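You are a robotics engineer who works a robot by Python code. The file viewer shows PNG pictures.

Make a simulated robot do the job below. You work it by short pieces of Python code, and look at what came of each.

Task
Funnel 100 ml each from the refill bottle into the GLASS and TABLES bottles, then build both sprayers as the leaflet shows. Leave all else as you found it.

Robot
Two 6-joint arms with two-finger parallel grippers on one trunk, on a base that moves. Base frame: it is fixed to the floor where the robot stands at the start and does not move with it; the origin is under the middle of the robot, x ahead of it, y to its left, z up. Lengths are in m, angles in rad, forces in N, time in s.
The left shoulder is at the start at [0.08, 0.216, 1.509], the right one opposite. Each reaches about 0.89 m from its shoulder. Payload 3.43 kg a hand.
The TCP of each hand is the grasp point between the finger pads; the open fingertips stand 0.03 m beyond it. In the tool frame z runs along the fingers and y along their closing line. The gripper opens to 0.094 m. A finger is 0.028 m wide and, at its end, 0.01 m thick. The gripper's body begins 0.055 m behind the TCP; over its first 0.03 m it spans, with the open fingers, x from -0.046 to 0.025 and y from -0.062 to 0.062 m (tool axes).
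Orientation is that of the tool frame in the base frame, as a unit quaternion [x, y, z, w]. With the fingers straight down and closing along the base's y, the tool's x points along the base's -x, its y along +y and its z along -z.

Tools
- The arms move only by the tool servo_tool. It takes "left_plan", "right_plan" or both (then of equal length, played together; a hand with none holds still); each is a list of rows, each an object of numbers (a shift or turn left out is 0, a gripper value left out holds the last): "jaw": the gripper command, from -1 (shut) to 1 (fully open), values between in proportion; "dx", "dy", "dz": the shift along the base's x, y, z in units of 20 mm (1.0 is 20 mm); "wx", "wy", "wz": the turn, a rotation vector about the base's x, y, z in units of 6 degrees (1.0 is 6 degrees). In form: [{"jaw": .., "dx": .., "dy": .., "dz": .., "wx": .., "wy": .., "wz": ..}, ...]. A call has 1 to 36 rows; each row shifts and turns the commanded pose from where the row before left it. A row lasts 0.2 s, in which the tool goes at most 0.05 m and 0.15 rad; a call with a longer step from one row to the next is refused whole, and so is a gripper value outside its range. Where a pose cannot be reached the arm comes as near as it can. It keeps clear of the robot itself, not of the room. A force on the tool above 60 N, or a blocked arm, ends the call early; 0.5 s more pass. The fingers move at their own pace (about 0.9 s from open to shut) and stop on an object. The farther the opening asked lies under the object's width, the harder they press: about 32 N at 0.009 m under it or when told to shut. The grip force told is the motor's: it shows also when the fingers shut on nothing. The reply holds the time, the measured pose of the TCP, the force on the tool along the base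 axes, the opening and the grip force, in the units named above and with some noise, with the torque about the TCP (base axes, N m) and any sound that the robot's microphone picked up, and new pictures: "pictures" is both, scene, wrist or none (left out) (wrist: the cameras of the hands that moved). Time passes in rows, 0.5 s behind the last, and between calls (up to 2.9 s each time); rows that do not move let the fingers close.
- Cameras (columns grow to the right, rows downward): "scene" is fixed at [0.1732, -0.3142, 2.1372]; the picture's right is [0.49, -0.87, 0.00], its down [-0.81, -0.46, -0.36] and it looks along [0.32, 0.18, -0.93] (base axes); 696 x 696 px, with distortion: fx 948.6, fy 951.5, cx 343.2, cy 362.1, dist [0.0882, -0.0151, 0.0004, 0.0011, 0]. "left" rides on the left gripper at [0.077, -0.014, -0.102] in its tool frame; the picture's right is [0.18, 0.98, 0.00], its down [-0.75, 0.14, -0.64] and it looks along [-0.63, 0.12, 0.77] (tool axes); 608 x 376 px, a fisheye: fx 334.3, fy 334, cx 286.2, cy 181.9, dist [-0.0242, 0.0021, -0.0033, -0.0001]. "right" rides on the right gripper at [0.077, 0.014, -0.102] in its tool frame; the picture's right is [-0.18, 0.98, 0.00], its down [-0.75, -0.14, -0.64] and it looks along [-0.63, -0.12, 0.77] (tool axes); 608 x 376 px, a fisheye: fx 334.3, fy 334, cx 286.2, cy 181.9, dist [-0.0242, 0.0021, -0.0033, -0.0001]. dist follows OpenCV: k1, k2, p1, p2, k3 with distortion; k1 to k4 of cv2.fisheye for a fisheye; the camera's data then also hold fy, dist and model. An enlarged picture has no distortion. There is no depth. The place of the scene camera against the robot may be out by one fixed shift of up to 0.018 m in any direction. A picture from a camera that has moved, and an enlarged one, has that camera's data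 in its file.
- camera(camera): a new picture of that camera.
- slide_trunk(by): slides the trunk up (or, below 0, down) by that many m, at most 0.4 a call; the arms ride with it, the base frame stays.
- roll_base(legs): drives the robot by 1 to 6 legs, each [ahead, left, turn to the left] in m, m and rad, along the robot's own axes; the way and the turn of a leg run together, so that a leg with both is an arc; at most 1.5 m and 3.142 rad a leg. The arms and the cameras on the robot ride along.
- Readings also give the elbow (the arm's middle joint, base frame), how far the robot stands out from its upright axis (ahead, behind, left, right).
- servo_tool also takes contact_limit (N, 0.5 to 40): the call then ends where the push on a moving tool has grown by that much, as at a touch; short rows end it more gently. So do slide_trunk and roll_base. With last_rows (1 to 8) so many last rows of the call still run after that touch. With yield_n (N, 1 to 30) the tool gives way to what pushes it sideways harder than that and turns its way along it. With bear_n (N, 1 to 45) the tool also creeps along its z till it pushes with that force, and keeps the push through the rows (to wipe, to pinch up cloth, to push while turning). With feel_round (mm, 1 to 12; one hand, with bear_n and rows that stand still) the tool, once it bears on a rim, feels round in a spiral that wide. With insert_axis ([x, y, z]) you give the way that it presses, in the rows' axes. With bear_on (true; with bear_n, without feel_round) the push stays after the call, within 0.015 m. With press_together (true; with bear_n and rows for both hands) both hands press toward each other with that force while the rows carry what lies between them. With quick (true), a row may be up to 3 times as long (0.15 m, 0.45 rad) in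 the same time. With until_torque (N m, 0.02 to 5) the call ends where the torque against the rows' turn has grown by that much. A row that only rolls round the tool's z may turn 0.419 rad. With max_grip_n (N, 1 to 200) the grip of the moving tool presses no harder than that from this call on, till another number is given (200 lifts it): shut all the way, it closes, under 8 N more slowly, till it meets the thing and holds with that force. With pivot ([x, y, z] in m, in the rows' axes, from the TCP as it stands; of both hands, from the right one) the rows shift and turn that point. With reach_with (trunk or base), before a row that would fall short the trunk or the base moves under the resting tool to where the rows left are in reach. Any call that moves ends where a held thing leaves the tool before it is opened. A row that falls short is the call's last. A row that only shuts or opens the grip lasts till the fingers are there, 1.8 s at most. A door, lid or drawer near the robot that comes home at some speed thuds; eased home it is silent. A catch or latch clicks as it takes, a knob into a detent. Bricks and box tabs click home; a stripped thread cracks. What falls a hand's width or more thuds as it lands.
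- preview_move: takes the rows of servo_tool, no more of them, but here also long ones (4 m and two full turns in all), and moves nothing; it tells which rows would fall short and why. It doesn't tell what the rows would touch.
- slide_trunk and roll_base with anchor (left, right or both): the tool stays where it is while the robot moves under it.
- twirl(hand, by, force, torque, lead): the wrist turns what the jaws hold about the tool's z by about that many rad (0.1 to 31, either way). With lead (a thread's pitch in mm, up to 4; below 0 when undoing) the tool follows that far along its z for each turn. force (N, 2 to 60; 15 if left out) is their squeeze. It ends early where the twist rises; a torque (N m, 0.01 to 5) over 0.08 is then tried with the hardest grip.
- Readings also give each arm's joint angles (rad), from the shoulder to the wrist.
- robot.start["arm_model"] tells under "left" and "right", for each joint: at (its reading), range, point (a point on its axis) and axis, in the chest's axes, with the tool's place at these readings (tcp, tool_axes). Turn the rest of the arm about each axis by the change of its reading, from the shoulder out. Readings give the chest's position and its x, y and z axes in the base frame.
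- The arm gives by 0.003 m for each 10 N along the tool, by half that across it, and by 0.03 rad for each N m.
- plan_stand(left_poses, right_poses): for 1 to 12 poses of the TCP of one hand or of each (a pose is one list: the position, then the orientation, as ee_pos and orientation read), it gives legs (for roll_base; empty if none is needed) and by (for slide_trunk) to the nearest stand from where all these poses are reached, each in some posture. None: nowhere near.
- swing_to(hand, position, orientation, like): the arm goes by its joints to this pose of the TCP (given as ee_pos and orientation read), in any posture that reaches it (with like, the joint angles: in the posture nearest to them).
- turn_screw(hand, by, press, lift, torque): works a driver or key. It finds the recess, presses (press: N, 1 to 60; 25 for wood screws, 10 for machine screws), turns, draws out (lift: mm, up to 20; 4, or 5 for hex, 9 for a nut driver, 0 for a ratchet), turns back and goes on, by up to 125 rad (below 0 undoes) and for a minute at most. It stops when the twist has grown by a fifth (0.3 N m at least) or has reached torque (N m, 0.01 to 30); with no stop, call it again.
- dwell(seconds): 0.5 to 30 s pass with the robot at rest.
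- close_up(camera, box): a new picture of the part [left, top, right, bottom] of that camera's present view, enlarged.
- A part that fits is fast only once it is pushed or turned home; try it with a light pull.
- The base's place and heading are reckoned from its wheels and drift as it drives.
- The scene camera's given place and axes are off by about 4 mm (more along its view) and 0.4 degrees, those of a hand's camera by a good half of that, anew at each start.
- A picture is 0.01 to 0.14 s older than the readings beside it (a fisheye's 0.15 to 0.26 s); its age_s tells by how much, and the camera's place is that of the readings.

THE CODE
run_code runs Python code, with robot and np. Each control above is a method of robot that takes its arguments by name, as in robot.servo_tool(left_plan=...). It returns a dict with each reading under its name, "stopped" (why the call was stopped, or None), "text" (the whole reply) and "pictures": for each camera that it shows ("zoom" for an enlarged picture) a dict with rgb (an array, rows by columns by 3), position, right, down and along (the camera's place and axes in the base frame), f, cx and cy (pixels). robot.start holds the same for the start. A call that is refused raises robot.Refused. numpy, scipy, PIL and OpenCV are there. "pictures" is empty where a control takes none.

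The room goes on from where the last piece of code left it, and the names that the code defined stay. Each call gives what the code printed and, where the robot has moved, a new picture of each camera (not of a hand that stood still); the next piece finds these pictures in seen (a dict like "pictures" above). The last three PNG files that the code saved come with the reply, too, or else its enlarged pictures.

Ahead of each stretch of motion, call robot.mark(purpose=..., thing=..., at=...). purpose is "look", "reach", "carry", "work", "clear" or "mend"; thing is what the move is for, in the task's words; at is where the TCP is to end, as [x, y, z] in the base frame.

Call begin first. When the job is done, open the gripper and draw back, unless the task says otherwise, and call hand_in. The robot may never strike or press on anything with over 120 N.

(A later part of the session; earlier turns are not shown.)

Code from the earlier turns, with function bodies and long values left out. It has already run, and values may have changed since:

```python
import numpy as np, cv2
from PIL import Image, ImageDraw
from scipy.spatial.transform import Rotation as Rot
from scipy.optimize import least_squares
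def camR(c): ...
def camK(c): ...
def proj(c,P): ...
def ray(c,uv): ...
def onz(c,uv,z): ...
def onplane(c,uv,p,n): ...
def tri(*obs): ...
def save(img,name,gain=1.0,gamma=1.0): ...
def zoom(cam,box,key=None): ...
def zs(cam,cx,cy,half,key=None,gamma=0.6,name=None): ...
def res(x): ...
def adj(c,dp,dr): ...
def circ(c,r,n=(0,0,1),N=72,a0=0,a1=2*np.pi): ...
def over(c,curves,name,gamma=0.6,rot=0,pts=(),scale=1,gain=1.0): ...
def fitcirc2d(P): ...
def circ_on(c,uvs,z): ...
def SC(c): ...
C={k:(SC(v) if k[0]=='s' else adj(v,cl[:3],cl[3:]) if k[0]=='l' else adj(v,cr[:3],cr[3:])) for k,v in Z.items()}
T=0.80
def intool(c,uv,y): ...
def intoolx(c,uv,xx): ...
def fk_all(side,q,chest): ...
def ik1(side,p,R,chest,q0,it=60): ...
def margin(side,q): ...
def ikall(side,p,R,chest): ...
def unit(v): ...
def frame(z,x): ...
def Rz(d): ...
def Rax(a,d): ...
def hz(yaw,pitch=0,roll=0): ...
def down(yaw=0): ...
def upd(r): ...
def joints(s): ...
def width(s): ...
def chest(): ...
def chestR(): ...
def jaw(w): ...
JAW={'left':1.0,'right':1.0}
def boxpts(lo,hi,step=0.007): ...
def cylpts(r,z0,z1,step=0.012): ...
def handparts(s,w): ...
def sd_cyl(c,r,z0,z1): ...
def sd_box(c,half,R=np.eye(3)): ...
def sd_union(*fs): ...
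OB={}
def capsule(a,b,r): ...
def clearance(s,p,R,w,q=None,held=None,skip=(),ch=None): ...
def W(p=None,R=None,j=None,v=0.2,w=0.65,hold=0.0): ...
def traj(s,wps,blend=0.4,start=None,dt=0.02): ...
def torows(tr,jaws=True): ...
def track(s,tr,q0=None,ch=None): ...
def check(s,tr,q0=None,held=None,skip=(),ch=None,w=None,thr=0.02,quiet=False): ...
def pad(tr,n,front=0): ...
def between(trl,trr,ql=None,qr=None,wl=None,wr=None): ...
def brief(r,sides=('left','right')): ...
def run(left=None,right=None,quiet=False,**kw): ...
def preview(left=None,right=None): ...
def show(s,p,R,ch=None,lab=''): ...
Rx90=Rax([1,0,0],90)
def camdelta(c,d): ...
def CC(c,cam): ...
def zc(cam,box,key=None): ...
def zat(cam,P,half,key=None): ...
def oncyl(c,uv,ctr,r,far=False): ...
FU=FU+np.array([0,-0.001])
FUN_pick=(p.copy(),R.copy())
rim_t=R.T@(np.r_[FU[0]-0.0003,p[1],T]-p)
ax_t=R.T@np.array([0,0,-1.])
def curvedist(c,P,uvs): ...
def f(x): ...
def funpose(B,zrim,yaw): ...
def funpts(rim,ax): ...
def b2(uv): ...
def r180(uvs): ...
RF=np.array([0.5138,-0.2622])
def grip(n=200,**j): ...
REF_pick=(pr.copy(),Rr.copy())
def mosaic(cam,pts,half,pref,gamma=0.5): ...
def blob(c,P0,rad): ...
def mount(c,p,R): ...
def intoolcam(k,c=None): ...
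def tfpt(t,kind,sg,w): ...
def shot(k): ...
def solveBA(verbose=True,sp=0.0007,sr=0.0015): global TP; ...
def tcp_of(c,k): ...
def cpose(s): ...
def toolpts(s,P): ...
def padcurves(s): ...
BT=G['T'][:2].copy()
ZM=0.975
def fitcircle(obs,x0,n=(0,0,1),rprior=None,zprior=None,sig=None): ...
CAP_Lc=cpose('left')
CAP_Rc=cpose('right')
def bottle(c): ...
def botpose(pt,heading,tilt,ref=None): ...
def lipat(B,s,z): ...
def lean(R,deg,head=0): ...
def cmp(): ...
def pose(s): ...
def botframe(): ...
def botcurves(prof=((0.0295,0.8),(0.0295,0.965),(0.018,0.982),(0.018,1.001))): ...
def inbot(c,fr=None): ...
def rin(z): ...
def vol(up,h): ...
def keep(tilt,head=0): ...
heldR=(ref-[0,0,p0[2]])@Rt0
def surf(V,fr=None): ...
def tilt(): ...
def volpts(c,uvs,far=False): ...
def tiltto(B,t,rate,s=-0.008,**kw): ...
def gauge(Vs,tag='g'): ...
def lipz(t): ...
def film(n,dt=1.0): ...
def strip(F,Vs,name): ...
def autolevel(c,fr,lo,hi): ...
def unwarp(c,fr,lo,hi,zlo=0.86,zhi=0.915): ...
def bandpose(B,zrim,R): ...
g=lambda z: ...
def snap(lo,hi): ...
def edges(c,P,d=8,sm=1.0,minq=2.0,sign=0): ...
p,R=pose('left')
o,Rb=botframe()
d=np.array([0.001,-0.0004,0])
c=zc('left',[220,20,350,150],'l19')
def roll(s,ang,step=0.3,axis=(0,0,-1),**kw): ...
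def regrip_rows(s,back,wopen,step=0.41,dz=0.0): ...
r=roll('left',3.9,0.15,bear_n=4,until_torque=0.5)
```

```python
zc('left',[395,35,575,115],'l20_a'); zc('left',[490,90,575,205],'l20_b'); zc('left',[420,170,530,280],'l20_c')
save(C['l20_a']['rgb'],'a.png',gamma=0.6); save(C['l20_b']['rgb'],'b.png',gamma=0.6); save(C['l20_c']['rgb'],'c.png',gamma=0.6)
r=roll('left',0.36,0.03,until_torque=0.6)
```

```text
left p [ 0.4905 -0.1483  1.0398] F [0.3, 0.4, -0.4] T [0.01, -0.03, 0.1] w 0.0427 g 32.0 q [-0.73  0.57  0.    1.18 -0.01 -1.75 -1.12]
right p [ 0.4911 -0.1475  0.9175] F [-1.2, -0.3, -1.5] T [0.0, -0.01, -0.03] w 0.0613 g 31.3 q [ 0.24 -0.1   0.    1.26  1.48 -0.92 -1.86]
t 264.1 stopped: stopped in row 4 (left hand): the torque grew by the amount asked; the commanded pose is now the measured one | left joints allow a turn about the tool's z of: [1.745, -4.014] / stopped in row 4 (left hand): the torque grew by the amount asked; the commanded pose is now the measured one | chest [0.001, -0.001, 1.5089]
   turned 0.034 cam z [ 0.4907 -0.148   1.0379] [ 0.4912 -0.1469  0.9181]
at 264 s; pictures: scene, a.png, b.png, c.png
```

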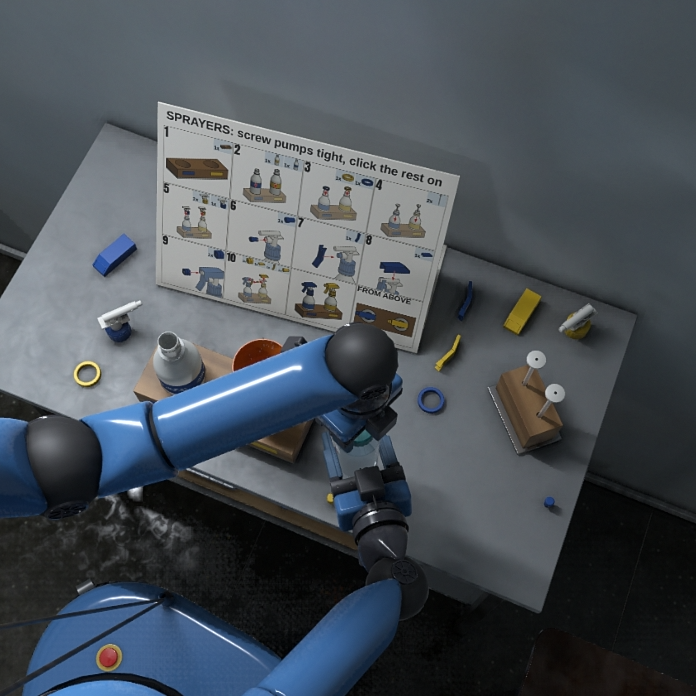

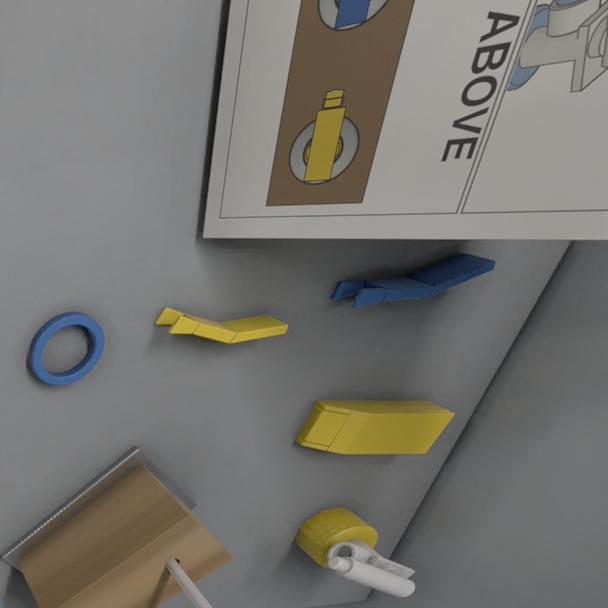

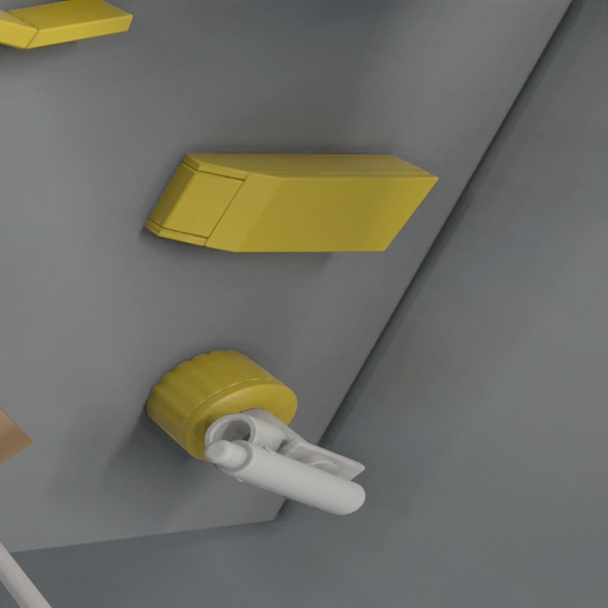

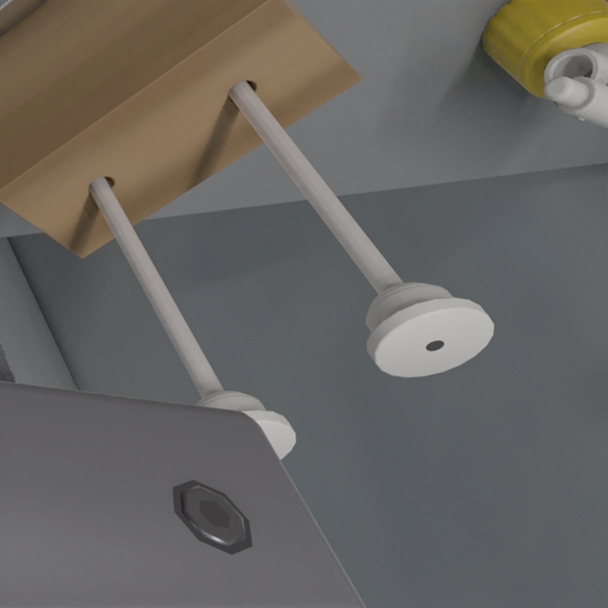

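```python
pl,Rl=pose('left'); pr,Rr=pose('right')
Rf=hz(-15,62); Pf=bandpose(BT+[0.0005,0],1.0190,Rf)
trL=traj('left',[W(j=jaw(0.07),hold=0.5),W(pl+[0,0,0.055],j=jaw(0.07),v=0.15),W(Pf-Rf[:,2]*0.075,Rf,1.0),W(Pf-Rf[:,2]*0.045,v=0.1)])
Pset=np.r_[RF,REF_pick[0][2]+0.006]
trR=traj('right',[W(hold=1.3),W(np.r_[RF,pr[2]],REF_pick[1],v=0.12),W(Pset,v=0.05)],blend=0.5)
check('left',trL,thr=0.03); check('right',trR,held=heldR,w=0.061,thr=0.03); between(trL,trR,wr=0.061)
robot.mark(purpose='carry',thing='refill bottle',at=[float(v) for v in REF_pick[0]])
r=run(left=trL,right=trR)
p,R=pose('right'); r=run(right=traj('right',[W(p+[0,0,-0.013],v=0.012)],blend=0),contact_limit=3); print(pose('right')[0],REF_pick[0])
c=zc('left',[170,0,400,210],'l21'); over(c,[circ([*BT,1.019],0.037),circ([*BT,ZM],0.0135)]+padcurves('left'),'o1.png',rot=2)
```

```text
left rows 21 ikerr 0.0000@0 margin 0.11 max dq 0.11 q_end [-0.55  0.03  0.    1.97 -0.13 -1.54  0.26]
   near: [('fing', 'funnel', np.float64(21.2), 21)]
right rows 16 ikerr 0.0000@16 margin 1.05 max dq 0.06 q_end [ 0.5   0.    0.    1.08  1.52 -0.94 -1.95]
   near: [('held', 'table', np.float64(6.0), 16), ('held', 'ypiston', np.float64(19.1), 4)]
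   between arms (np.float64(0.0277), 1, 'fing', 'body')
left p [0.4716 0.0056 1.0693] F [-0.3, 0.2, 0.5] T [0.0, -0.01, 0.0] w 0.0937 g 0.1 q [-0.56  0.03  0.    1.98 -0.14 -1.54  0.26]
right p [ 0.5145 -0.2624  0.8988] F [-0.2, 0.2, -1.7] T [-0.04, 0.01, 0.02] w 0.0613 g 31.2 q [ 0.5   0.01  0.    1.07  1.52 -0.95 -1.95]
t 269.2 stopped: None | left joints allow a turn about the tool's z of: [3.142, -2.618] / right joints allow a turn about the tool's z of: [4.887, -1.047] | chest [0.0006, -0.0007, 1.5089]
   left err mm [-1.2  1.   0.5] deg [ 0.21  0.06 -0.14]
   right err mm [0.4 0.7 0.7] deg [0.04 0.02 0.24]
right p [ 0.515  -0.2637  0.8957] F [0.6, -1.3, -1.7] T [-0.02, 0.0, 0.02] w 0.0613 g 31.5 q [ 0.5   0.02  0.    1.05  1.52 -0.95 -1.97]
t 270.5 stopped: stopped in row 4 (right hand): the force on the tool changed by as much as was asked; the commanded pose now lies on the row's line, as far along as the tool got | right joints allow a turn about the tool's z of: [4.887, -1.047] / stopped in row 4 (right hand): the force on the tool changed by as much as was asked; the commanded pose now lies on the row's line, as far along as the tool got | chest [0.0012, -0.0011, 1.5089]
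   right err mm [ 0.7 -0.7  9.8] deg [ 0.14  0.05 -0.09]
[ 0.5149 -0.2622  0.8982] [ 0.5132 -0.2622  0.8947]
at 270 s; pictures: scene, right, left, o1.png
```

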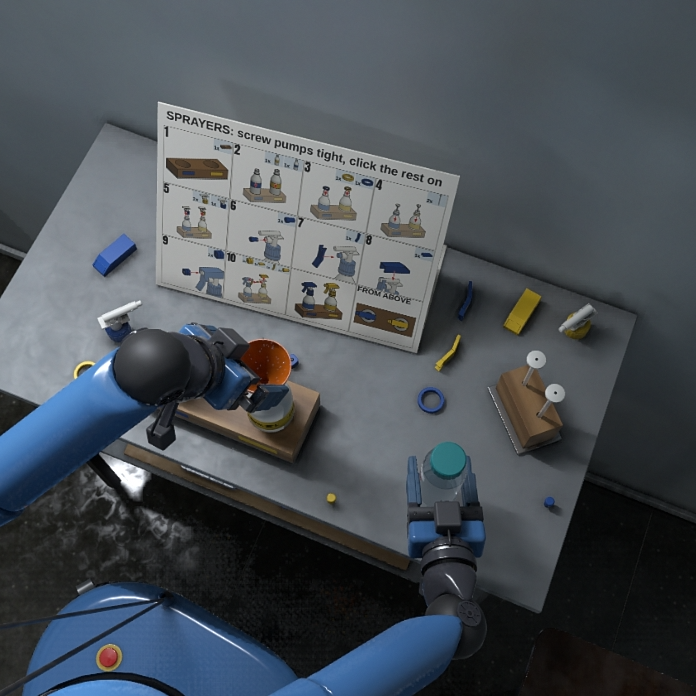

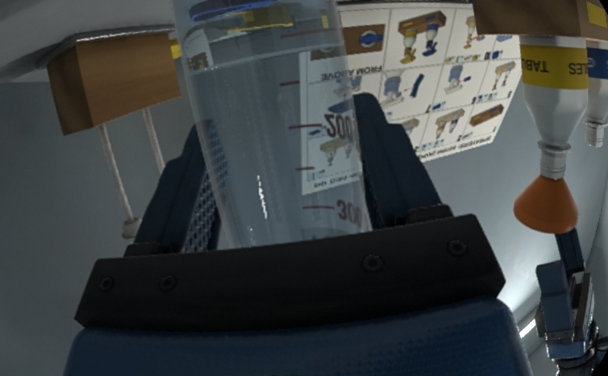

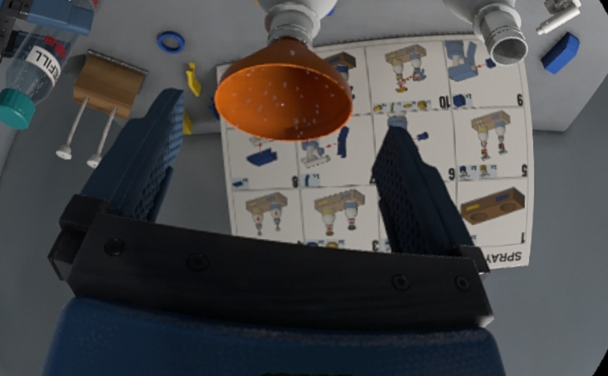

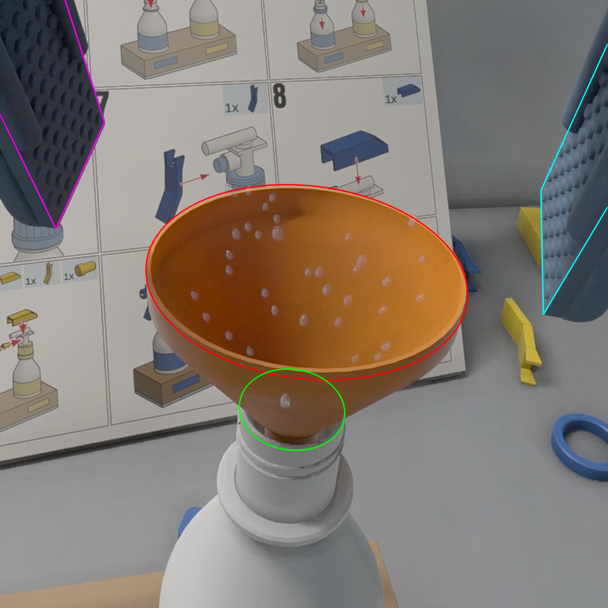

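```python
robot.mark(purpose='reach',thing='funnel',at=[float(v) for v in Pf])
trL=traj('left',[W(Pf+[0.001,0,0.0005],Rf,v=0.07)],blend=0.3); trR=traj('right',[W(j=1.0,hold=0.8)],blend=0)
r=run(left=trL,right=trR); r=grip(n=12,left=-1.0)
OB['refill']=sd_union(sd_cyl(RF,0.030,0.8,0.972),sd_cyl(RF,0.022,0.9,1.004)); del OB['funnel']
pl,Rl=pose('left'); pr,Rr=pose('right')
rimL=Rl.T@(np.r_[BT+[0.001,0],1.0195]-pl); rimL[1]=0; axL=Rl.T@np.array([0,0,1.]); print(rimL,axL)
heldL=funpts(rimL,axL)
Rl_h=Rax([1,0,0],-90)@Rz(15)@Rl; HO=np.array([0.50,0.02,1.10]); Pl_h=HO-Rl_h@rimL
trL=traj('left',[W(hold=0.3),W(pl+[0,0,0.066],v=0.1),W(Pl_h+[0,0.0,0.0],Rl_h)])
Rr_h=Rx90@FUN_pick[1]; Pr_h=HO-Rr_h@rim_t
mid=Rot.from_matrix(Rr).__mul__(Rot.from_rotvec(0.4*Rot.from_matrix(Rr.T@Rr_h).as_rotvec())).as_matrix()
trR=traj('right',[W(pr-Rr[:,2]*0.11,v=0.15),W([0.39,-0.24,1.06],mid,jaw(0.04)),W(Pr_h-Rr_h[:,2]*0.055,Rr_h)])
check('left',trL,held=heldL,w=0.072); check('right',trR,thr=0.03); between(trL,trR,wl=0.072)
robot.mark(purpose='carry',thing='funnel',at=[float(v) for v in Pl_h])
r=run(left=trL,right=trR); r=upd(robot.dwell(seconds=0.5))
p,R=pose('left'); rim=p+R@rimL; ax=R@axL; cv=[circ(rim,0.037,ax),circ(rim-ax*0.0815,0.0058,ax),circ(rim-ax*0.05,0.007,ax)]
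c=zat('right',rim-ax*0.05,90,'r22'); over(c,cv+padcurves('right'),'o1.png'); c=zat('scene',rim-ax*0.06,60,'s22'); over(c,cv+padcurves('right'),'o2.png')
```

```text
left p [ 0.4943 -0.0009  1.0317] F [0.4, -1.2, 0.1] T [-0.01, 0.02, 0.01] w 0.0937 g 0.0 q [-0.54  0.06  0.    1.82 -0.13 -1.41  0.26]
right p [ 0.5132 -0.2623  0.8963] F [-0.3, -1.3, 0.2] T [0.04, 0.01, -0.01] w 0.0941 g 0.0 q [ 0.5   0.02  0.    1.05  1.52 -0.95 -1.97]
t 271.9 stopped: None | left joints allow a turn about the tool's z of: [3.142, -2.618] / right joints allow a turn about the tool's z of: [4.887, -1.047] | chest [0.0005, -0.0007, 1.5089]
   left err mm [0.7 0.3 0.7] deg [ 0.15 -0.09 -0.06]
   right err mm [-3.3 -0.2 -2.4] deg [-0.14  0.04 -0.  ]
left p [ 0.4948 -0.0011  1.0312] F [-1.0, 0.9, 0.1] T [-0.03, -0.01, 0.01] w 0.0715 g 8.7 q [-0.54  0.06  0.    1.82 -0.13 -1.4   0.26]
t 274.2 stopped: None | left joints allow a turn about the tool's z of: [3.142, -2.618] | chest [0.0005, -0.0008, 1.5089]
[-0.0005  0.      0.0115] [-0.4736 -0.0029 -0.8807]
left rows 20 ikerr 0.0000@0 margin 0.43 max dq 0.15 q_end [-0.01 -0.1   0.    1.64  1.59 -1.06 -0.04]
   near: [('held', 'tables', np.float64(-14.0), 2)]
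right rows 19 ikerr 0.0000@8 margin 0.28 max dq 0.20 q_end [ 0.28  0.12  0.    1.39  1.57 -1.71 -0.05]
   near: [('body', 'refill', np.float64(10.1), 0), ('fing', 'refill', np.float64(16.0), 1)]
   between arms (np.float64(0.0853), 18, 'fing', 'fing')
left p [0.493  0.0282 1.1013] F [0.1, 0.2, 0.1] T [0.02, 0.01, -0.01] w 0.0719 g 9.5 q [-0.02 -0.1   0.    1.66  1.58 -1.06 -0.02]
right p [ 0.4923 -0.121   1.1005] F [0.0, -0.5, 0.1] T [0.0, 0.02, -0.01] w 0.0401 g 0.1 q [ 0.28  0.13  0.    1.38  1.57 -1.7  -0.06]
t 278.6 stopped: None | left joints allow a turn about the tool's z of: [2.967, -2.967] / right joints allow a turn about the tool's z of: [2.967, -2.793] | chest [-0.0008, 0.0004, 1.509]
   left err mm [1.  1.5 1.1] deg [0.37 0.22 0.14]
   right err mm [1.2 0.8 0.8] deg [ 0.14 -0.11 -0.2 ]
at 279 s; pictures: scene, right, left, o1.png, o2.png
```

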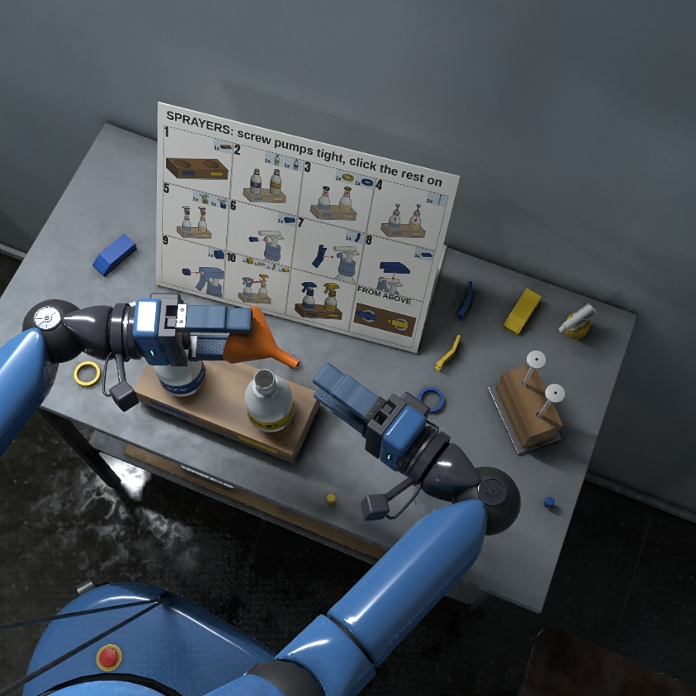

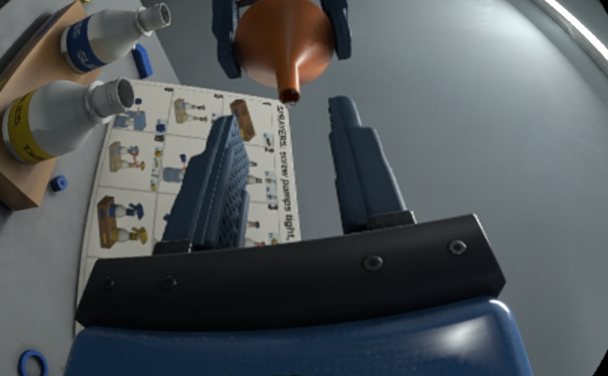

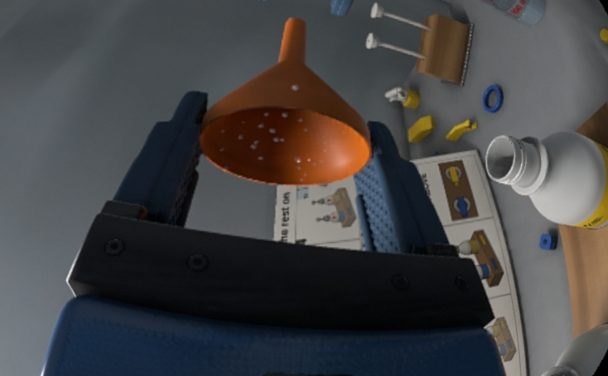

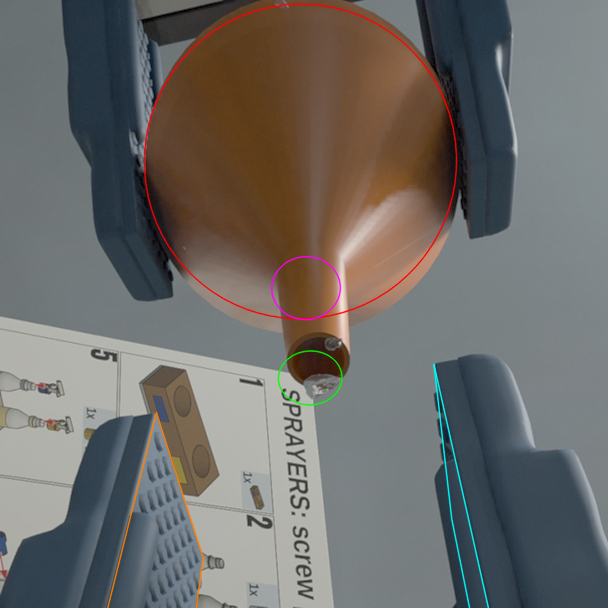

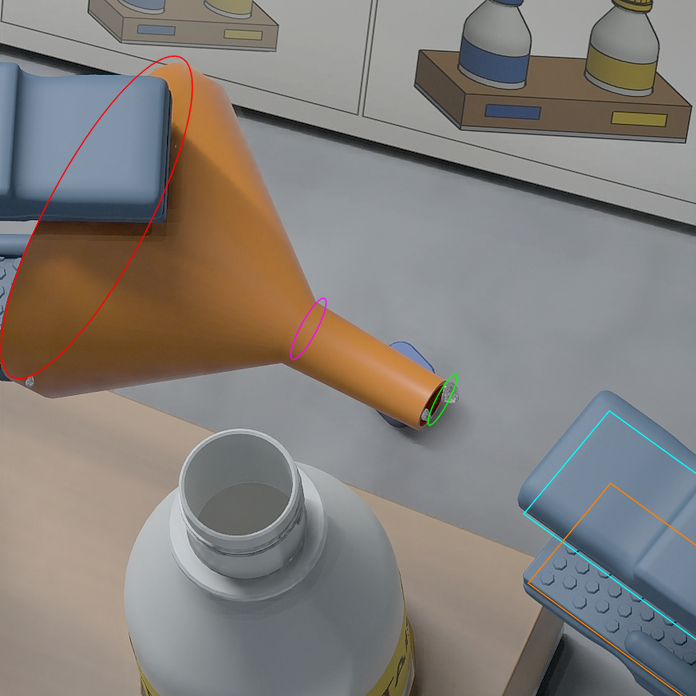

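```python
p,R=pose('left'); rim=p+R@rimL+np.array([-0.0015,0.001,0.0008])
pr,Rr=pose('right'); Pt=rim-Rr_h@rim_t+np.array([0.0,0.0,0.0004])
robot.mark(purpose='reach',thing='funnel',at=[float(v) for v in Pt])
r=run(right=traj('right',[W(Pt,Rr_h,v=0.08)],blend=0.3)); r=grip(n=15,right=-1.0)
if r['right_gripper_force']<10: r=upd(robot.dwell(seconds=0.5)); brief(r)
c=zc('right',[200,0,370,180],'r23'); Image.fromarray(np.hstack([g(c)])).save('a.png')
```

```text
right p [ 0.5011 -0.0649  1.0998] F [-0.5, -0.2, 0.0] T [0.04, -0.01, -0.05] w 0.0401 g 0.1 q [ 0.13  0.12  0.    1.4   1.57 -1.57 -0.04]
t 280.6 stopped: None | right joints allow a turn about the tool's z of: [2.967, -2.967] | chest [-0.0003, 0.0006, 1.509]
   right err mm [ 1.   0.2 -1.4] deg [-0.1   0.21  0.28]
right p [ 0.4988 -0.0649  1.1011] F [0.9, -0.4, 2.6] T [0.02, 0.01, -0.06] w 0.0123 g 13.0 q [ 0.13  0.12  0.    1.4   1.58 -1.57 -0.04]
t 284.1 stopped: None | right joints allow a turn about the tool's z of: [2.967, -2.967] | chest [-0.0005, 0.0005, 1.509]
at 284 s; pictures: scene, right, a.png
```

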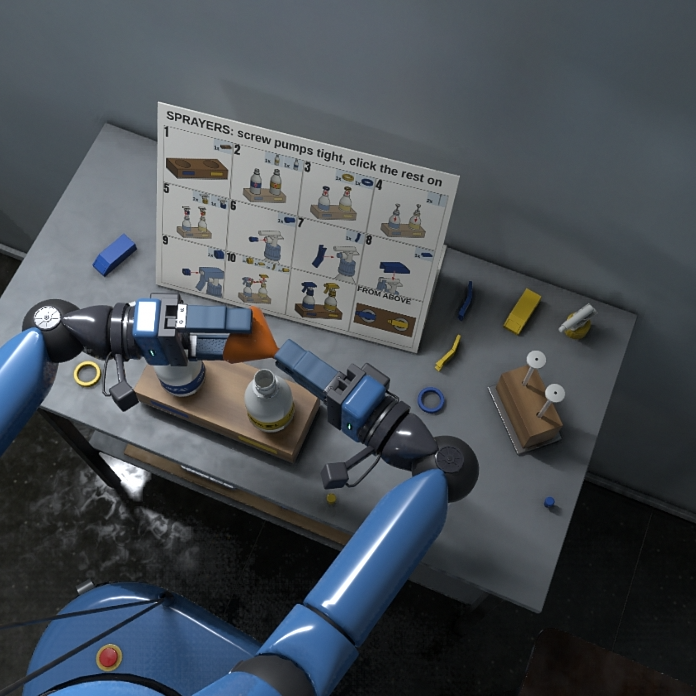

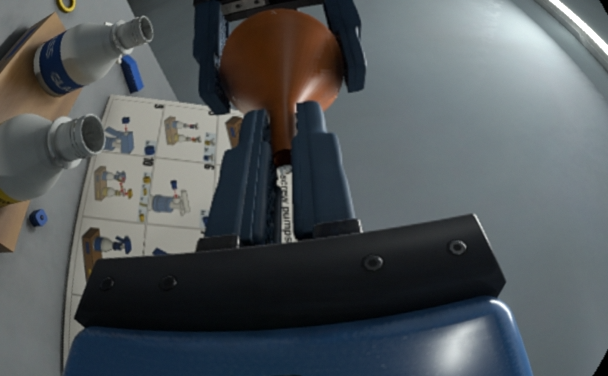

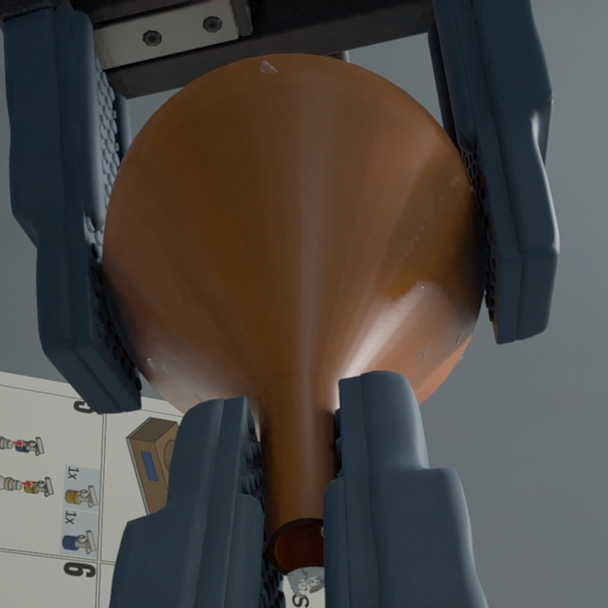

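```python
pl,Rl=pose('left'); pr,Rr=pose('right')
Rset=Rx90.T@Rr; Pset=np.r_[FU,T]-Rset@rim_t
trL=traj('left',[W(j=1.0,hold=0.6),W(pl-Rl[:,2]*0.06,v=0.15),W([0.36,0.24,1.04],hz(-25,55),jaw(0.06)),W([0.305,0.277,0.92],down(0))])
trR=traj('right',[W(hold=1.0),W(Pset+[-0.005,0,0.145],Rax([1,0,0],10)@Rset),W(Pset+[0,0,0.06],Rset),W(Pset+[0,0,0.008],v=0.08)])
heldF=funpts(rim_t,ax_t)
check('left',trL,thr=0.03); check('right',trR,held=heldF,w=0.013,thr=0.03); between(trL,trR,wr=0.013); pv=preview(left=trL,right=trR)
robot.mark(purpose='carry',thing='funnel',at=[float(v) for v in Pset])
r=run(left=trL,right=trR)
p,R=pose('right'); r=run(right=traj('right',[W(p+[0,0,-0.016],v=0.012)],blend=0),contact_limit=2.5); print(pose('right')[0],Pset)
c=zc('right',[200,0,370,180],'r24'); over(c,[circ([*FU,T],0.037)],'o1.png')
```

```text
left rows 26 ikerr 0.0000@22 margin 0.30 max dq 0.10 q_end [ 0.26 -0.34  0.    1.93 -0.   -1.59 -0.26]
   near: []
right rows 24 ikerr 0.0000@19 margin 0.26 max dq 0.13 q_end [-0.16  0.21  0.    1.27 -0.02 -1.35  0.17]
   near: [('held', 'table', np.float64(7.9), 24), ('body', 'refill', np.float64(24.7), 24)]
   between arms (np.float64(0.0299), 0, 'fing', 'fing')
   preview: left hand would fall short: row 18, 19, 20 (row 18: the arm would meet the robot's body; short by 0.011 m and 0.087 rad; another posture of the arm reaches the last pose; with reach_with the robot looks for a place from which the rows are in reach)
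left p [0.3727 0.218  1.0484] F [-0.2, -0.4, -0.3] T [0.04, -0.02, -0.01] w 0.0601 g 0.1 q [ 0.41 -0.39  0.    2.24  0.59 -1.52 -0.68]
right p [ 0.521  -0.1447  1.0073] F [-0.1, -0.1, -0.4] T [-0.05, -0.02, -0.02] w 0.0127 g 14.8 q [-0.11  0.18  0.    1.67  0.11 -1.69  0.14]
t 288.6 stopped: None | left hand out of reach, approached as far as the arm can: row 18 (row 18: the arm would meet the robot's body; short by 0.012 m and 0.087 rad) / left joints allow a turn about the tool's z of: [2.269, -3.665] / right joints allow a turn about the tool's z of: [2.793, -3.142] | chest [-0.0004, 0.0008, 1.509]
   left err mm [ 69.  -57.8 128. ] deg [-19.53 -33.15 -18.45]
   right err mm [ -5.5   1.1 112. ] deg [ 6.97 -0.2   0.13]
right p [ 0.5225 -0.1458  0.9915] F [1.3, 0.6, -0.4] T [0.01, 0.04, -0.02] w 0.0127 g 14.5 q [-0.1   0.17  0.    1.62  0.11 -1.64  0.13]
t 290.5 stopped: None | right joints allow a turn about the tool's z of: [2.793, -3.142] | chest [-0.0007, 0.0005, 1.509]
   right err mm [ 0.7 -0.5 -0.1] deg [0.06 0.18 0.09]
[ 0.5222 -0.1447  0.9912] [ 0.527  -0.1453  0.8873]
at 290 s; pictures: scene, right, left, o1.png
```

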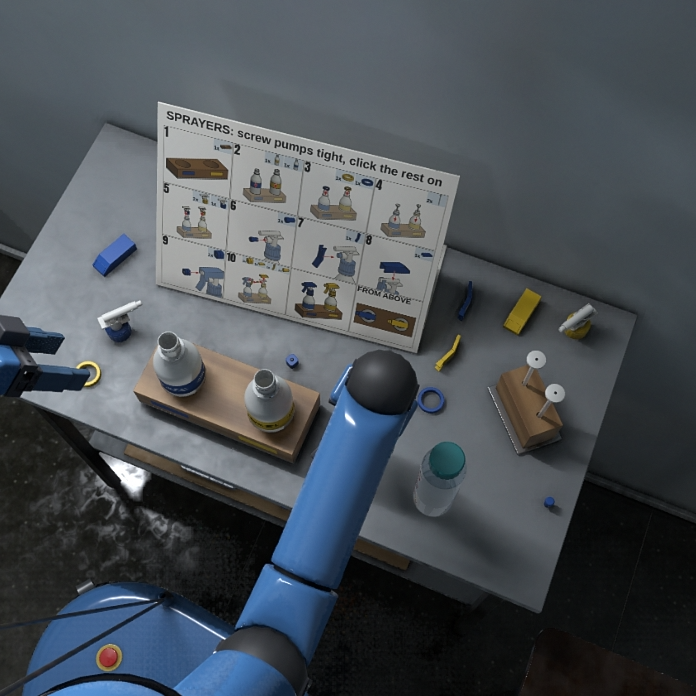

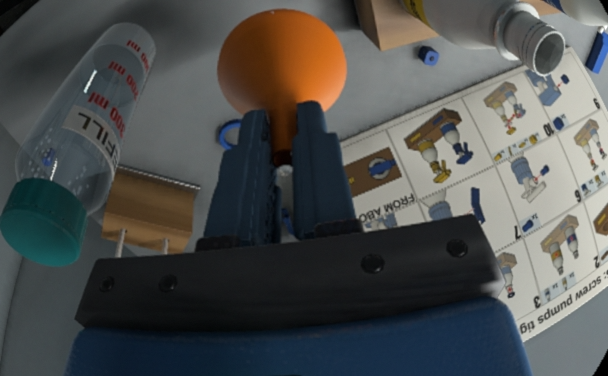

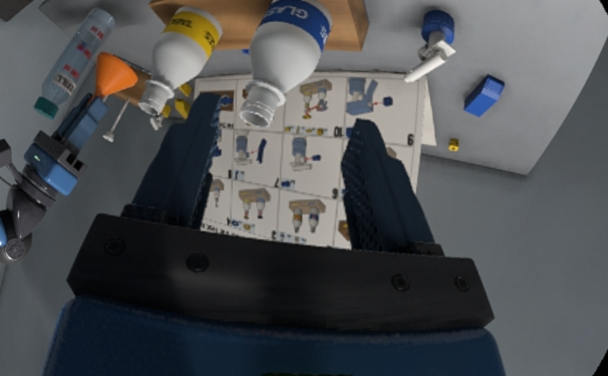

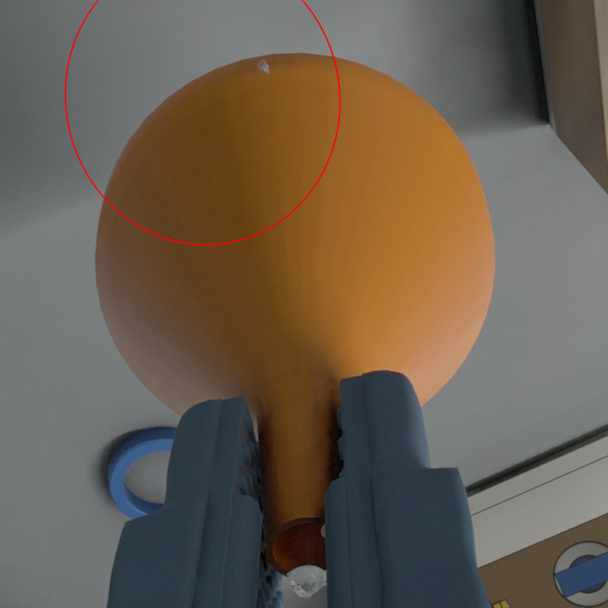

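```python
zc('left',[410,60,520,170],'l24_n'); zc('left',[395,0,480,95],'l24_p'); save(np.rot90(C['l24_n']['rgb'],2),'a.png',gamma=0.6); save(np.rot90(C['l24_p']['rgb'],2),'b.png',gamma=0.6)
_run=run
def run(left=None,right=None,quiet=False,**kw):
    trs={k:v for k,v in(('left',left),('right',right)) if v is not None}; n=max(len(t) for t in trs.values())-1
    if n>3:
        pv=robot.preview_move(**{k+'_plan':torows(pad(t,n))[:36] for k,t in trs.items()})
        if 'every row is in reach' not in pv['text']: raise RuntimeError('not run: '+pv['text'])
    return _run(left,right,quiet,**kw)
YR=np.array([0.4275,0.2775])
trL=traj('left',[W([0.42,0.27,0.97],lean(down(0),10)),W(np.r_[YR,0.88],down(0),jaw(0.06))])
trR=traj('right',[W(Pset+[0,0,0.055],Rset,v=0.1),W(Pset+[0,0,0.007],v=0.08)])
check('left',trL,thr=0.03); check('right',trR,held=heldF,w=0.013,thr=0.03)
robot.mark(purpose='carry',thing='funnel',at=[float(v) for v in Pset])
r=run(left=trL,right=trR)
p,R=pose('right'); r=run(right=traj('right',[W(p+[0,0,-0.016],v=0.012)],blend=0),contact_limit=2.5); print(pose('right')[0],Pset)
c=zc('right',[200,0,370,180],'r24'); over(c,[circ([*FU,T],0.037)],'o1.png')
```

```text
left rows 9 ikerr 0.0000@3 margin 0.34 max dq 0.16 q_end [ 0.17  0.01  0.    1.48 -0.   -1.49 -0.17]
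   near: [('fing', 'bpump', np.float64(27.5), 9)]
right rows 8 ikerr 0.0000@0 margin 0.37 max dq 0.06 q_end [-0.16  0.21  0.    1.27 -0.02 -1.34  0.17]
   near: [('held', 'table', np.float64(6.9), 8), ('body', 'refill', np.float64(24.7), 8)]
left p [0.4268 0.2784 0.8813] F [0.4, -1.2, -0.3] T [0.01, 0.01, 0.0] w 0.0601 g 0.0 q [ 0.18  0.    0.    1.5   0.   -1.49 -0.18]
right p [ 0.5259 -0.1457  0.8938] F [1.0, 0.3, -0.2] T [0.02, -0.04, -0.02] w 0.0127 g 14.5 q [-0.16  0.21  0.    1.28 -0.01 -1.35  0.17]
t 292.7 stopped: None | left joints allow a turn about the tool's z of: [2.793, -3.142] / right joints allow a turn about the tool's z of: [2.793, -3.142] | chest [-0.0006, 0.0005, 1.509]
   left err mm [ 0.3  2.  -1. ] deg [-0.09 -0.29 -0.13]
   right err mm [-0.8  1.4 -0.1] deg [ 0.28 -0.13  0.1 ]
right p [ 0.528  -0.1468  0.8852] F [0.6, -0.4, -0.2] T [-0.01, -0.01, 0.01] w 0.0128 g 14.5 q [-0.16  0.22  0.    1.24 -0.01 -1.32  0.17]
t 294.3 stopped: stopped in row 6 (right hand): the force on the tool changed by as much as was asked; the commanded pose now lies on the row's line, as far along as the tool got | right joints allow a turn about the tool's z of: [2.793, -3.142] / stopped in row 6 (right hand): the force on the tool changed by as much as was asked; the commanded pose now lies on the row's line, as far along as the tool got | chest [0.0011, 0.0, 1.5073]
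   right err mm [ 0.7 -2.9  7.6] deg [ 0.03  0.   -0.1 ]
[ 0.5269 -0.1468  0.8857] [ 0.527  -0.1453  0.8873]
at 294 s; pictures: scene, right, left, a.png, b.png, o1.png
```

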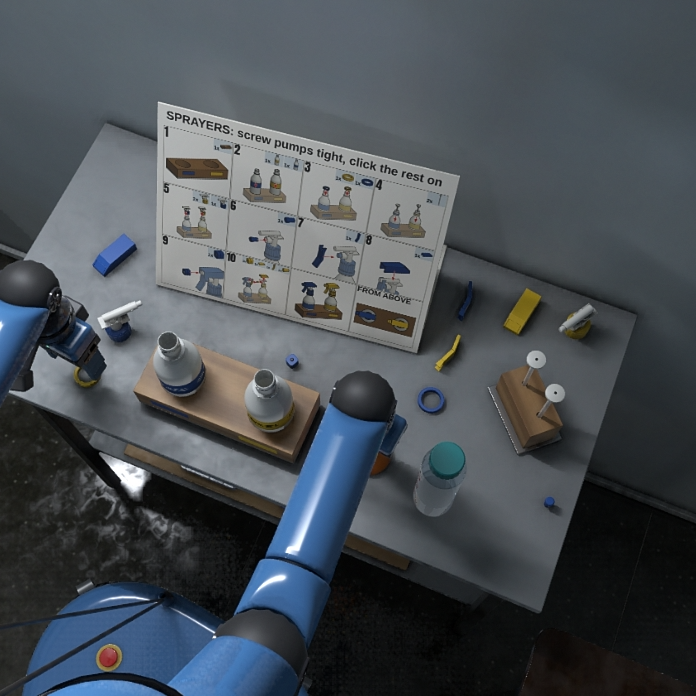

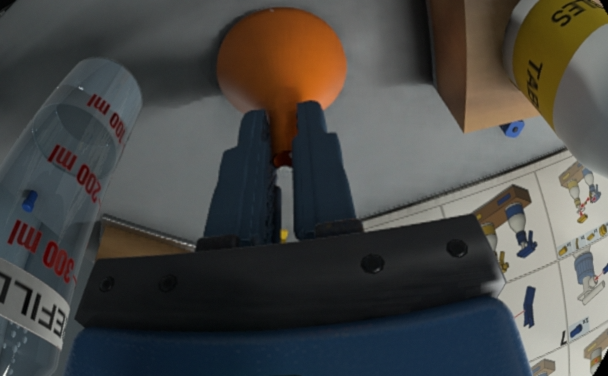

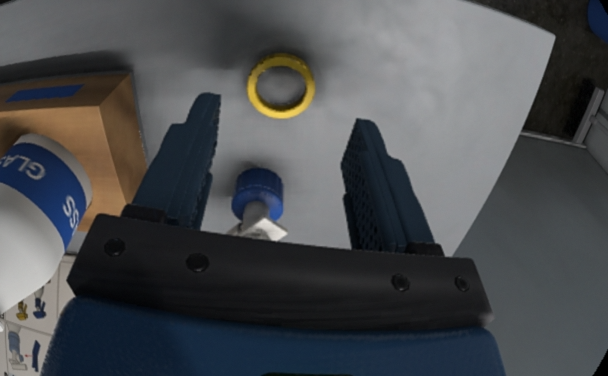

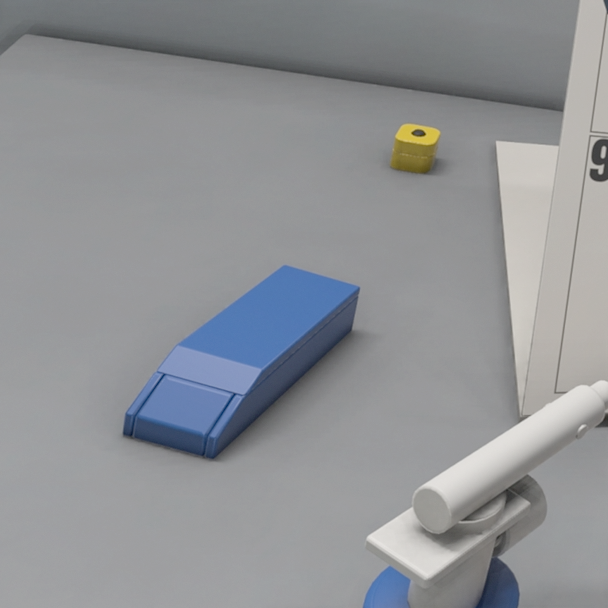

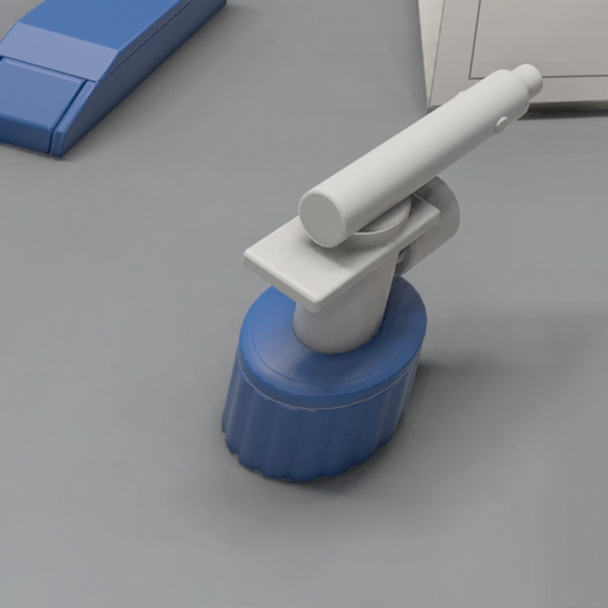

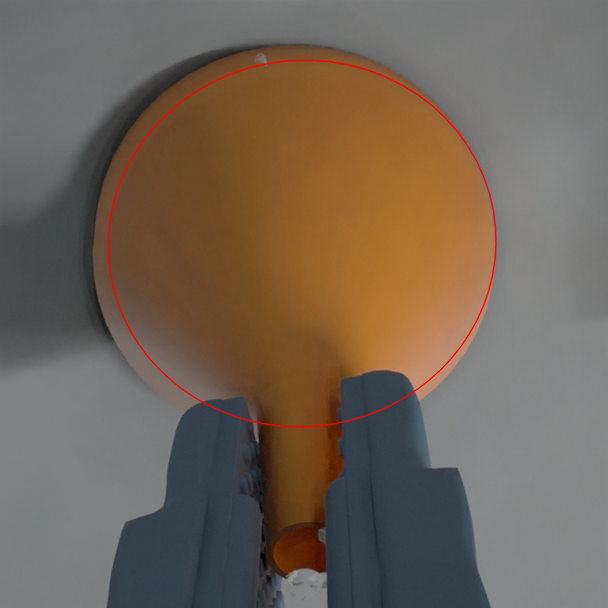

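```python
def fitmodel(pdef,obs,curves=(),shift=0.0015,verbose=True,fixshift=()):
    """pdef: name->(value,sigma); obs: (key,fn(params)->xyz,uv); curves: (key,fn->polyline,uvs). Hand shots may shift a little."""
    names=list(pdef); x0=np.array([pdef[n][0] for n in names],float); sg=np.array([pdef[n][1] for n in names],float)
    keys=sorted({o[0] for o in obs}|{o[0] for o in curves}); shots=sorted({shot(k) for k in keys if k[0]!='s' and k not in fixshift})
    def res(x,lab=None):
        P=dict(zip(names,x)); D=x[len(names):].reshape(-1,3)
        cs={k:(adj(C[k],D[shots.index(shot(k))],np.zeros(3)) if shot(k) in shots else C[k]) for k in keys}; out=[]
        for k,fn,uv in obs:
            e=proj(cs[k],fn(P))[0]-uv; out+=list(e/1.5)
            if lab is not None: lab.append((k,uv,np.round(e,1).tolist()))
        for k,fn,uvs in curves:
            e=curvedist(cs[k],fn(P),uvs); out+=list(e/1.5)
            if lab is not None: lab.append((k,'curve',np.round(e,1).tolist()))
        return np.r_[out,(x[:len(names)]-x0)/sg,D.ravel()/shift]
    s=least_squares(res,np.r_[x0,np.zeros(3*len(shots))],loss='soft_l1',x_scale=np.r_[np.minimum(sg,1.0),np.full(3*len(shots),0.001)])
    sd=np.sqrt(np.diag(np.linalg.inv(s.jac.T@s.jac))); lab=[]; res(s.x,lab)
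    print({n:(round(float(v),4),round(float(e),4)) for n,v,e in zip(names,s.x,sd)}); print('shifts',np.round(s.x[len(names):].reshape(-1,3)*1000,1).tolist())
    if verbose: print(lab)
    return dict(zip(names,s.x))
def loc(P,v,pre=''): return np.array([P[pre+'x'],P[pre+'y'],P[pre+'z']])+np.asarray(v,float)@Rz(P[pre+'a']).T
R1_=lambda uv:r180([uv])[0]
pd_=dict(x=(0.509,.01),y=(0.274,.01),z=(0.8003,.0003),a=(-45,30),hc=(.022,.01),rc=(.0178,.003),pu0=(-.019,.02),pu1=(.01,.02),pw=(.01,.01),pz=(.044,.02),bz=(.051,.02),b0=(-.014,.02),b1=(.043,.02),b2=(.05,.02),pu=(.036,.02),pv=(.007,.005),rb=(.0058,.002),
         yx=(0.851,.01),yy=(-0.331,.01),yz=(0.8003,.001),ya=(115,30),cz=(.034,.02),cu=(.02,.02),cr=(.007,.003),ci=(.0046,.003))
ob=[('s_bpump',lambda P:loc(P,[P['pu0'],P['pw'],P['pz']]),(151,334)),('s_bpump',lambda P:loc(P,[P['pu0'],-P['pw'],P['pz']]),(191,424)),('s_bpump',lambda P:loc(P,[P['pu1'],-P['pw'],P['pz']]),(366,349)),
('s_bpump',lambda P:loc(P,[P['b0'],0,P['bz']]),(203,338)),('s_bpump',lambda P:loc(P,[P['b1'],0,P['bz']]),(488,216)),('s_bpump',lambda P:loc(P,[P['b2'],0,P['bz']]),(529,197)),('s_bpump',lambda P:loc(P,[P['pu'],-P['pv'],P['bz']]),(452,265)),
('l24_p',lambda P:loc(P,[P['pu0'],P['pw'],P['pz']]),R1_((244,255))),('l24_p',lambda P:loc(P,[P['pu0'],-P['pw'],P['pz']]),R1_((316,303))),('l24_p',lambda P:loc(P,[P['pu1'],-P['pw'],P['pz']]),R1_((439,211))),
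('l24_p',lambda P:loc(P,[P['b0'],0,P['bz']]),R1_((321,218))),('l24_p',lambda P:loc(P,[P['pu'],-P['pv'],P['bz']]),R1_((502,124))),
('l16_pump',lambda P:loc(P,[P['pu0'],-P['pw'],P['pz']]),(385,292)),('l16_pump',lambda P:loc(P,[P['pu0'],P['pw'],P['pz']]),(467,374)),('l16_pump',lambda P:loc(P,[P['pu1'],-P['pw'],P['pz']]),(261,362)),
('l16_pump',lambda P:loc(P,[P['b0'],0,P['bz']]),(366,377)),('l16_pump',lambda P:loc(P,[P['pu'],-P['pv'],P['bz']]),(172,441)),
('s_ypump',lambda P:loc(P,[P['pu0'],-P['pw'],P['pz']],'y'),(452,184)),('s_ypump',lambda P:loc(P,[P['pu0'],P['pw'],P['pz']],'y'),(527,264)),('s_ypump',lambda P:loc(P,[P['b2'],0,P['bz']],'y'),(207,419)),('s_ypump',lambda P:loc(P,[P['pu1'],P['pw'],P['pz']],'y'),(384,371)),
('l20_b',lambda P:loc(P,[P['b2'],0,P['bz']],'y'),(213,453)),('l20_b',lambda P:loc(P,[P['pu0'],-P['pw'],P['pz']],'y'),(366,467))]
ux=lambda P,pre='':Rz(P[pre+'a'])[:,0]
cv=[('s_bpump',lambda P:circ(loc(P,[0,0,P['hc']]),P['rc']),[(217,430),(320,493),(421,400),(260,482),(395,455)]),
('l24_p',lambda P:circ(loc(P,[0,0,P['hc']]),P['rc']),r180([(239,345),(265,392),(330,404),(400,372),(427,320),(405,280),(262,295)])),
('l24_p',lambda P:circ(loc(P,[0,0,0]),P['rc']),r180([(222,420),(245,466),(300,482),(365,463),(400,425)])),
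('l16_pump',lambda P:circ(loc(P,[0,0,P['hc']]),P['rc']),[(332,275),(365,229),(430,237),(495,280),(514,335),(490,371)]),
('l16_pump',lambda P:circ(loc(P,[0,0,0]),P['rc']),[(440,191),(490,203),(535,245),(550,290)]),
('l24_p',lambda P:circ(loc(P,[P['b0'],0,P['bz']]),P['rb'],ux(P)),r180([(299,208),(312,189),(342,222),(330,247)])),
('s_ypump',lambda P:circ(loc(P,[0,0,P['hc']],'y'),P['rc']),[(262,335),(330,264),(469,365),(380,449),(440,420)]),
('l20_b',lambda P:circ(loc(P,[P['cu'],0,P['cz']],'y'),P['cr'],ux(P,'y')),[(205,438),(216,421),(240,413),(257,425)]),
('l20_b',lambda P:circ(loc(P,[P['cu'],0,P['cz']],'y'),P['ci'],ux(P,'y')),[(215,435),(222,424),(238,419),(249,428)]),
('s_ypump',lambda P:circ(loc(P,[P['cu'],0,P['cz']],'y'),P['cr'],ux(P,'y')),[(287,407),(305,421),(322,423),(329,408),(322,390)]),
('s_bpump',lambda P:circ(loc(P,[P['cu'],0,P['cz']]),P['cr'],ux(P)),[(431,348),(421,322),(408,293)])]
PM=fitmodel(pd_,ob,cv)
```

```text
{'x': (0.5078, 0.0002), 'y': (0.2752, 0.0002), 'z': (0.8003, 0.0003), 'a': (-34.6835, 0.2411), 'hc': (0.0212, 0.0004), 'rc': (0.0178, 0.0001), 'pu0': (-0.0198, 0.0002), 'pu1': (0.0123, 0.0003), 'pw': (0.0093, 0.0001), 'pz': (0.0495, 0.0004), 'bz': (0.0591, 0.0004), 'b0': (-0.0121, 0.0003), 'b1': (0.0397, 0.0003), 'b2': (0.0473, 0.0002), 'pu': (0.0311, 0.0003), 'pv': (0.006, 0.0003), 'rb': (0.0059, 0.0002), 'yx': (0.8524, 0.0006), 'yy': (-0.3302, 0.0001), 'yz': (0.8005, 0.001), 'ya': (156.3786, 0.2598), 'cz': (0.0387, 0.0006), 'cu': (0.0216, 0.0002), 'cr': (0.0083, 0.0002), 'ci': (0.0057, 0.0004)}
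shifts [[0.4, 0.9, -0.5], [0.1, -0.9, -0.9], [-0.9, -0.5, -1.1]]
[('s_bpump', (151, 334), [0.4, 0.5]), ('s_bpump', (191, 424), [-0.5, 0.8]), ('s_bpump', (366, 349), [2.2, -0.6]), ('s_bpump', (203, 338), [-2.6, -0.0]), ('s_bpump', (488, 216), [-0.4, -1.0]), ('s_bpump', (529, 197), [0.2, 0.2]), ('s_bpump', (452, 265), [0.9, -0.6]), ('l24_p', (363, 352), [0.9, -0.7]), ('l24_p', (291, 304), [1.4, -2.1]), ('l24_p', (168, 396), [-2.5, -1.5]), ('l24_p', (286, 389), [-0.5, 0.1]), ('l24_p', (105, 483), [-0.6, -0.4]), ('l16_pump', (385, 292), [-1.1, 2.7]), ('l16_pump', (467, 374), [-1.4, 3.2]), ('l16_pump', (261, 362), [-0.3, -0.8]), ('l16_pump', (366, 377), [0.5, 4.0]), ('l16_pump', (172, 441), [2.4, -2.0]), ('s_ypump', (452, 184), [0.0, 0.2]), ('s_ypump', (527, 264), [-0.9, -0.6]), ('s_ypump', (207, 419), [0.1, 0.9]), ('s_ypump', (384, 371), [2.1, -3.2]), ('l20_b', (213, 453), [5.6, -0.9]), ('l20_b', (366, 467), [-1.3, 0.4]), ('s_bpump', 'curve', [-0.0, -0.3, 0.7, -0.2, -0.4]), ('l24_p', 'curve', [-0.6, 3.9, 2.5, -1.4, -0.0, 1.0, -0.2]), ('l24_p', 'curve', [-1.1, -0.0, 1.0, 1.2, 0.0]), ('l16_pump', 'curve', [1.0, 0.1, -2.3, 2.4, 1.3, 0.3]), ('l16_pump', 'curve', [-2.7, -0.6, -1.4, -0.2]), ('l24_p', 'curve', [0.6, -0.8, 2.5, -0.9]), ('s_ypump', 'curve', [-0.3, -0.2, 1.5, -0.5, -3.9]), ('l20_b', 'curve', [-0.1, -0.5, 0.1, -0.6]), ('l20_b', 'curve', [-1.4, 0.2, 1.3, -0.0]), ('s_ypump', 'curve', [0.0, 0.5, -0.1, 0.9, -0.4]), ('s_bpump', 'curve', [0.3, 0.1, 0.3])]
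at 294 s; pictures: none, as the robot has not moved
```

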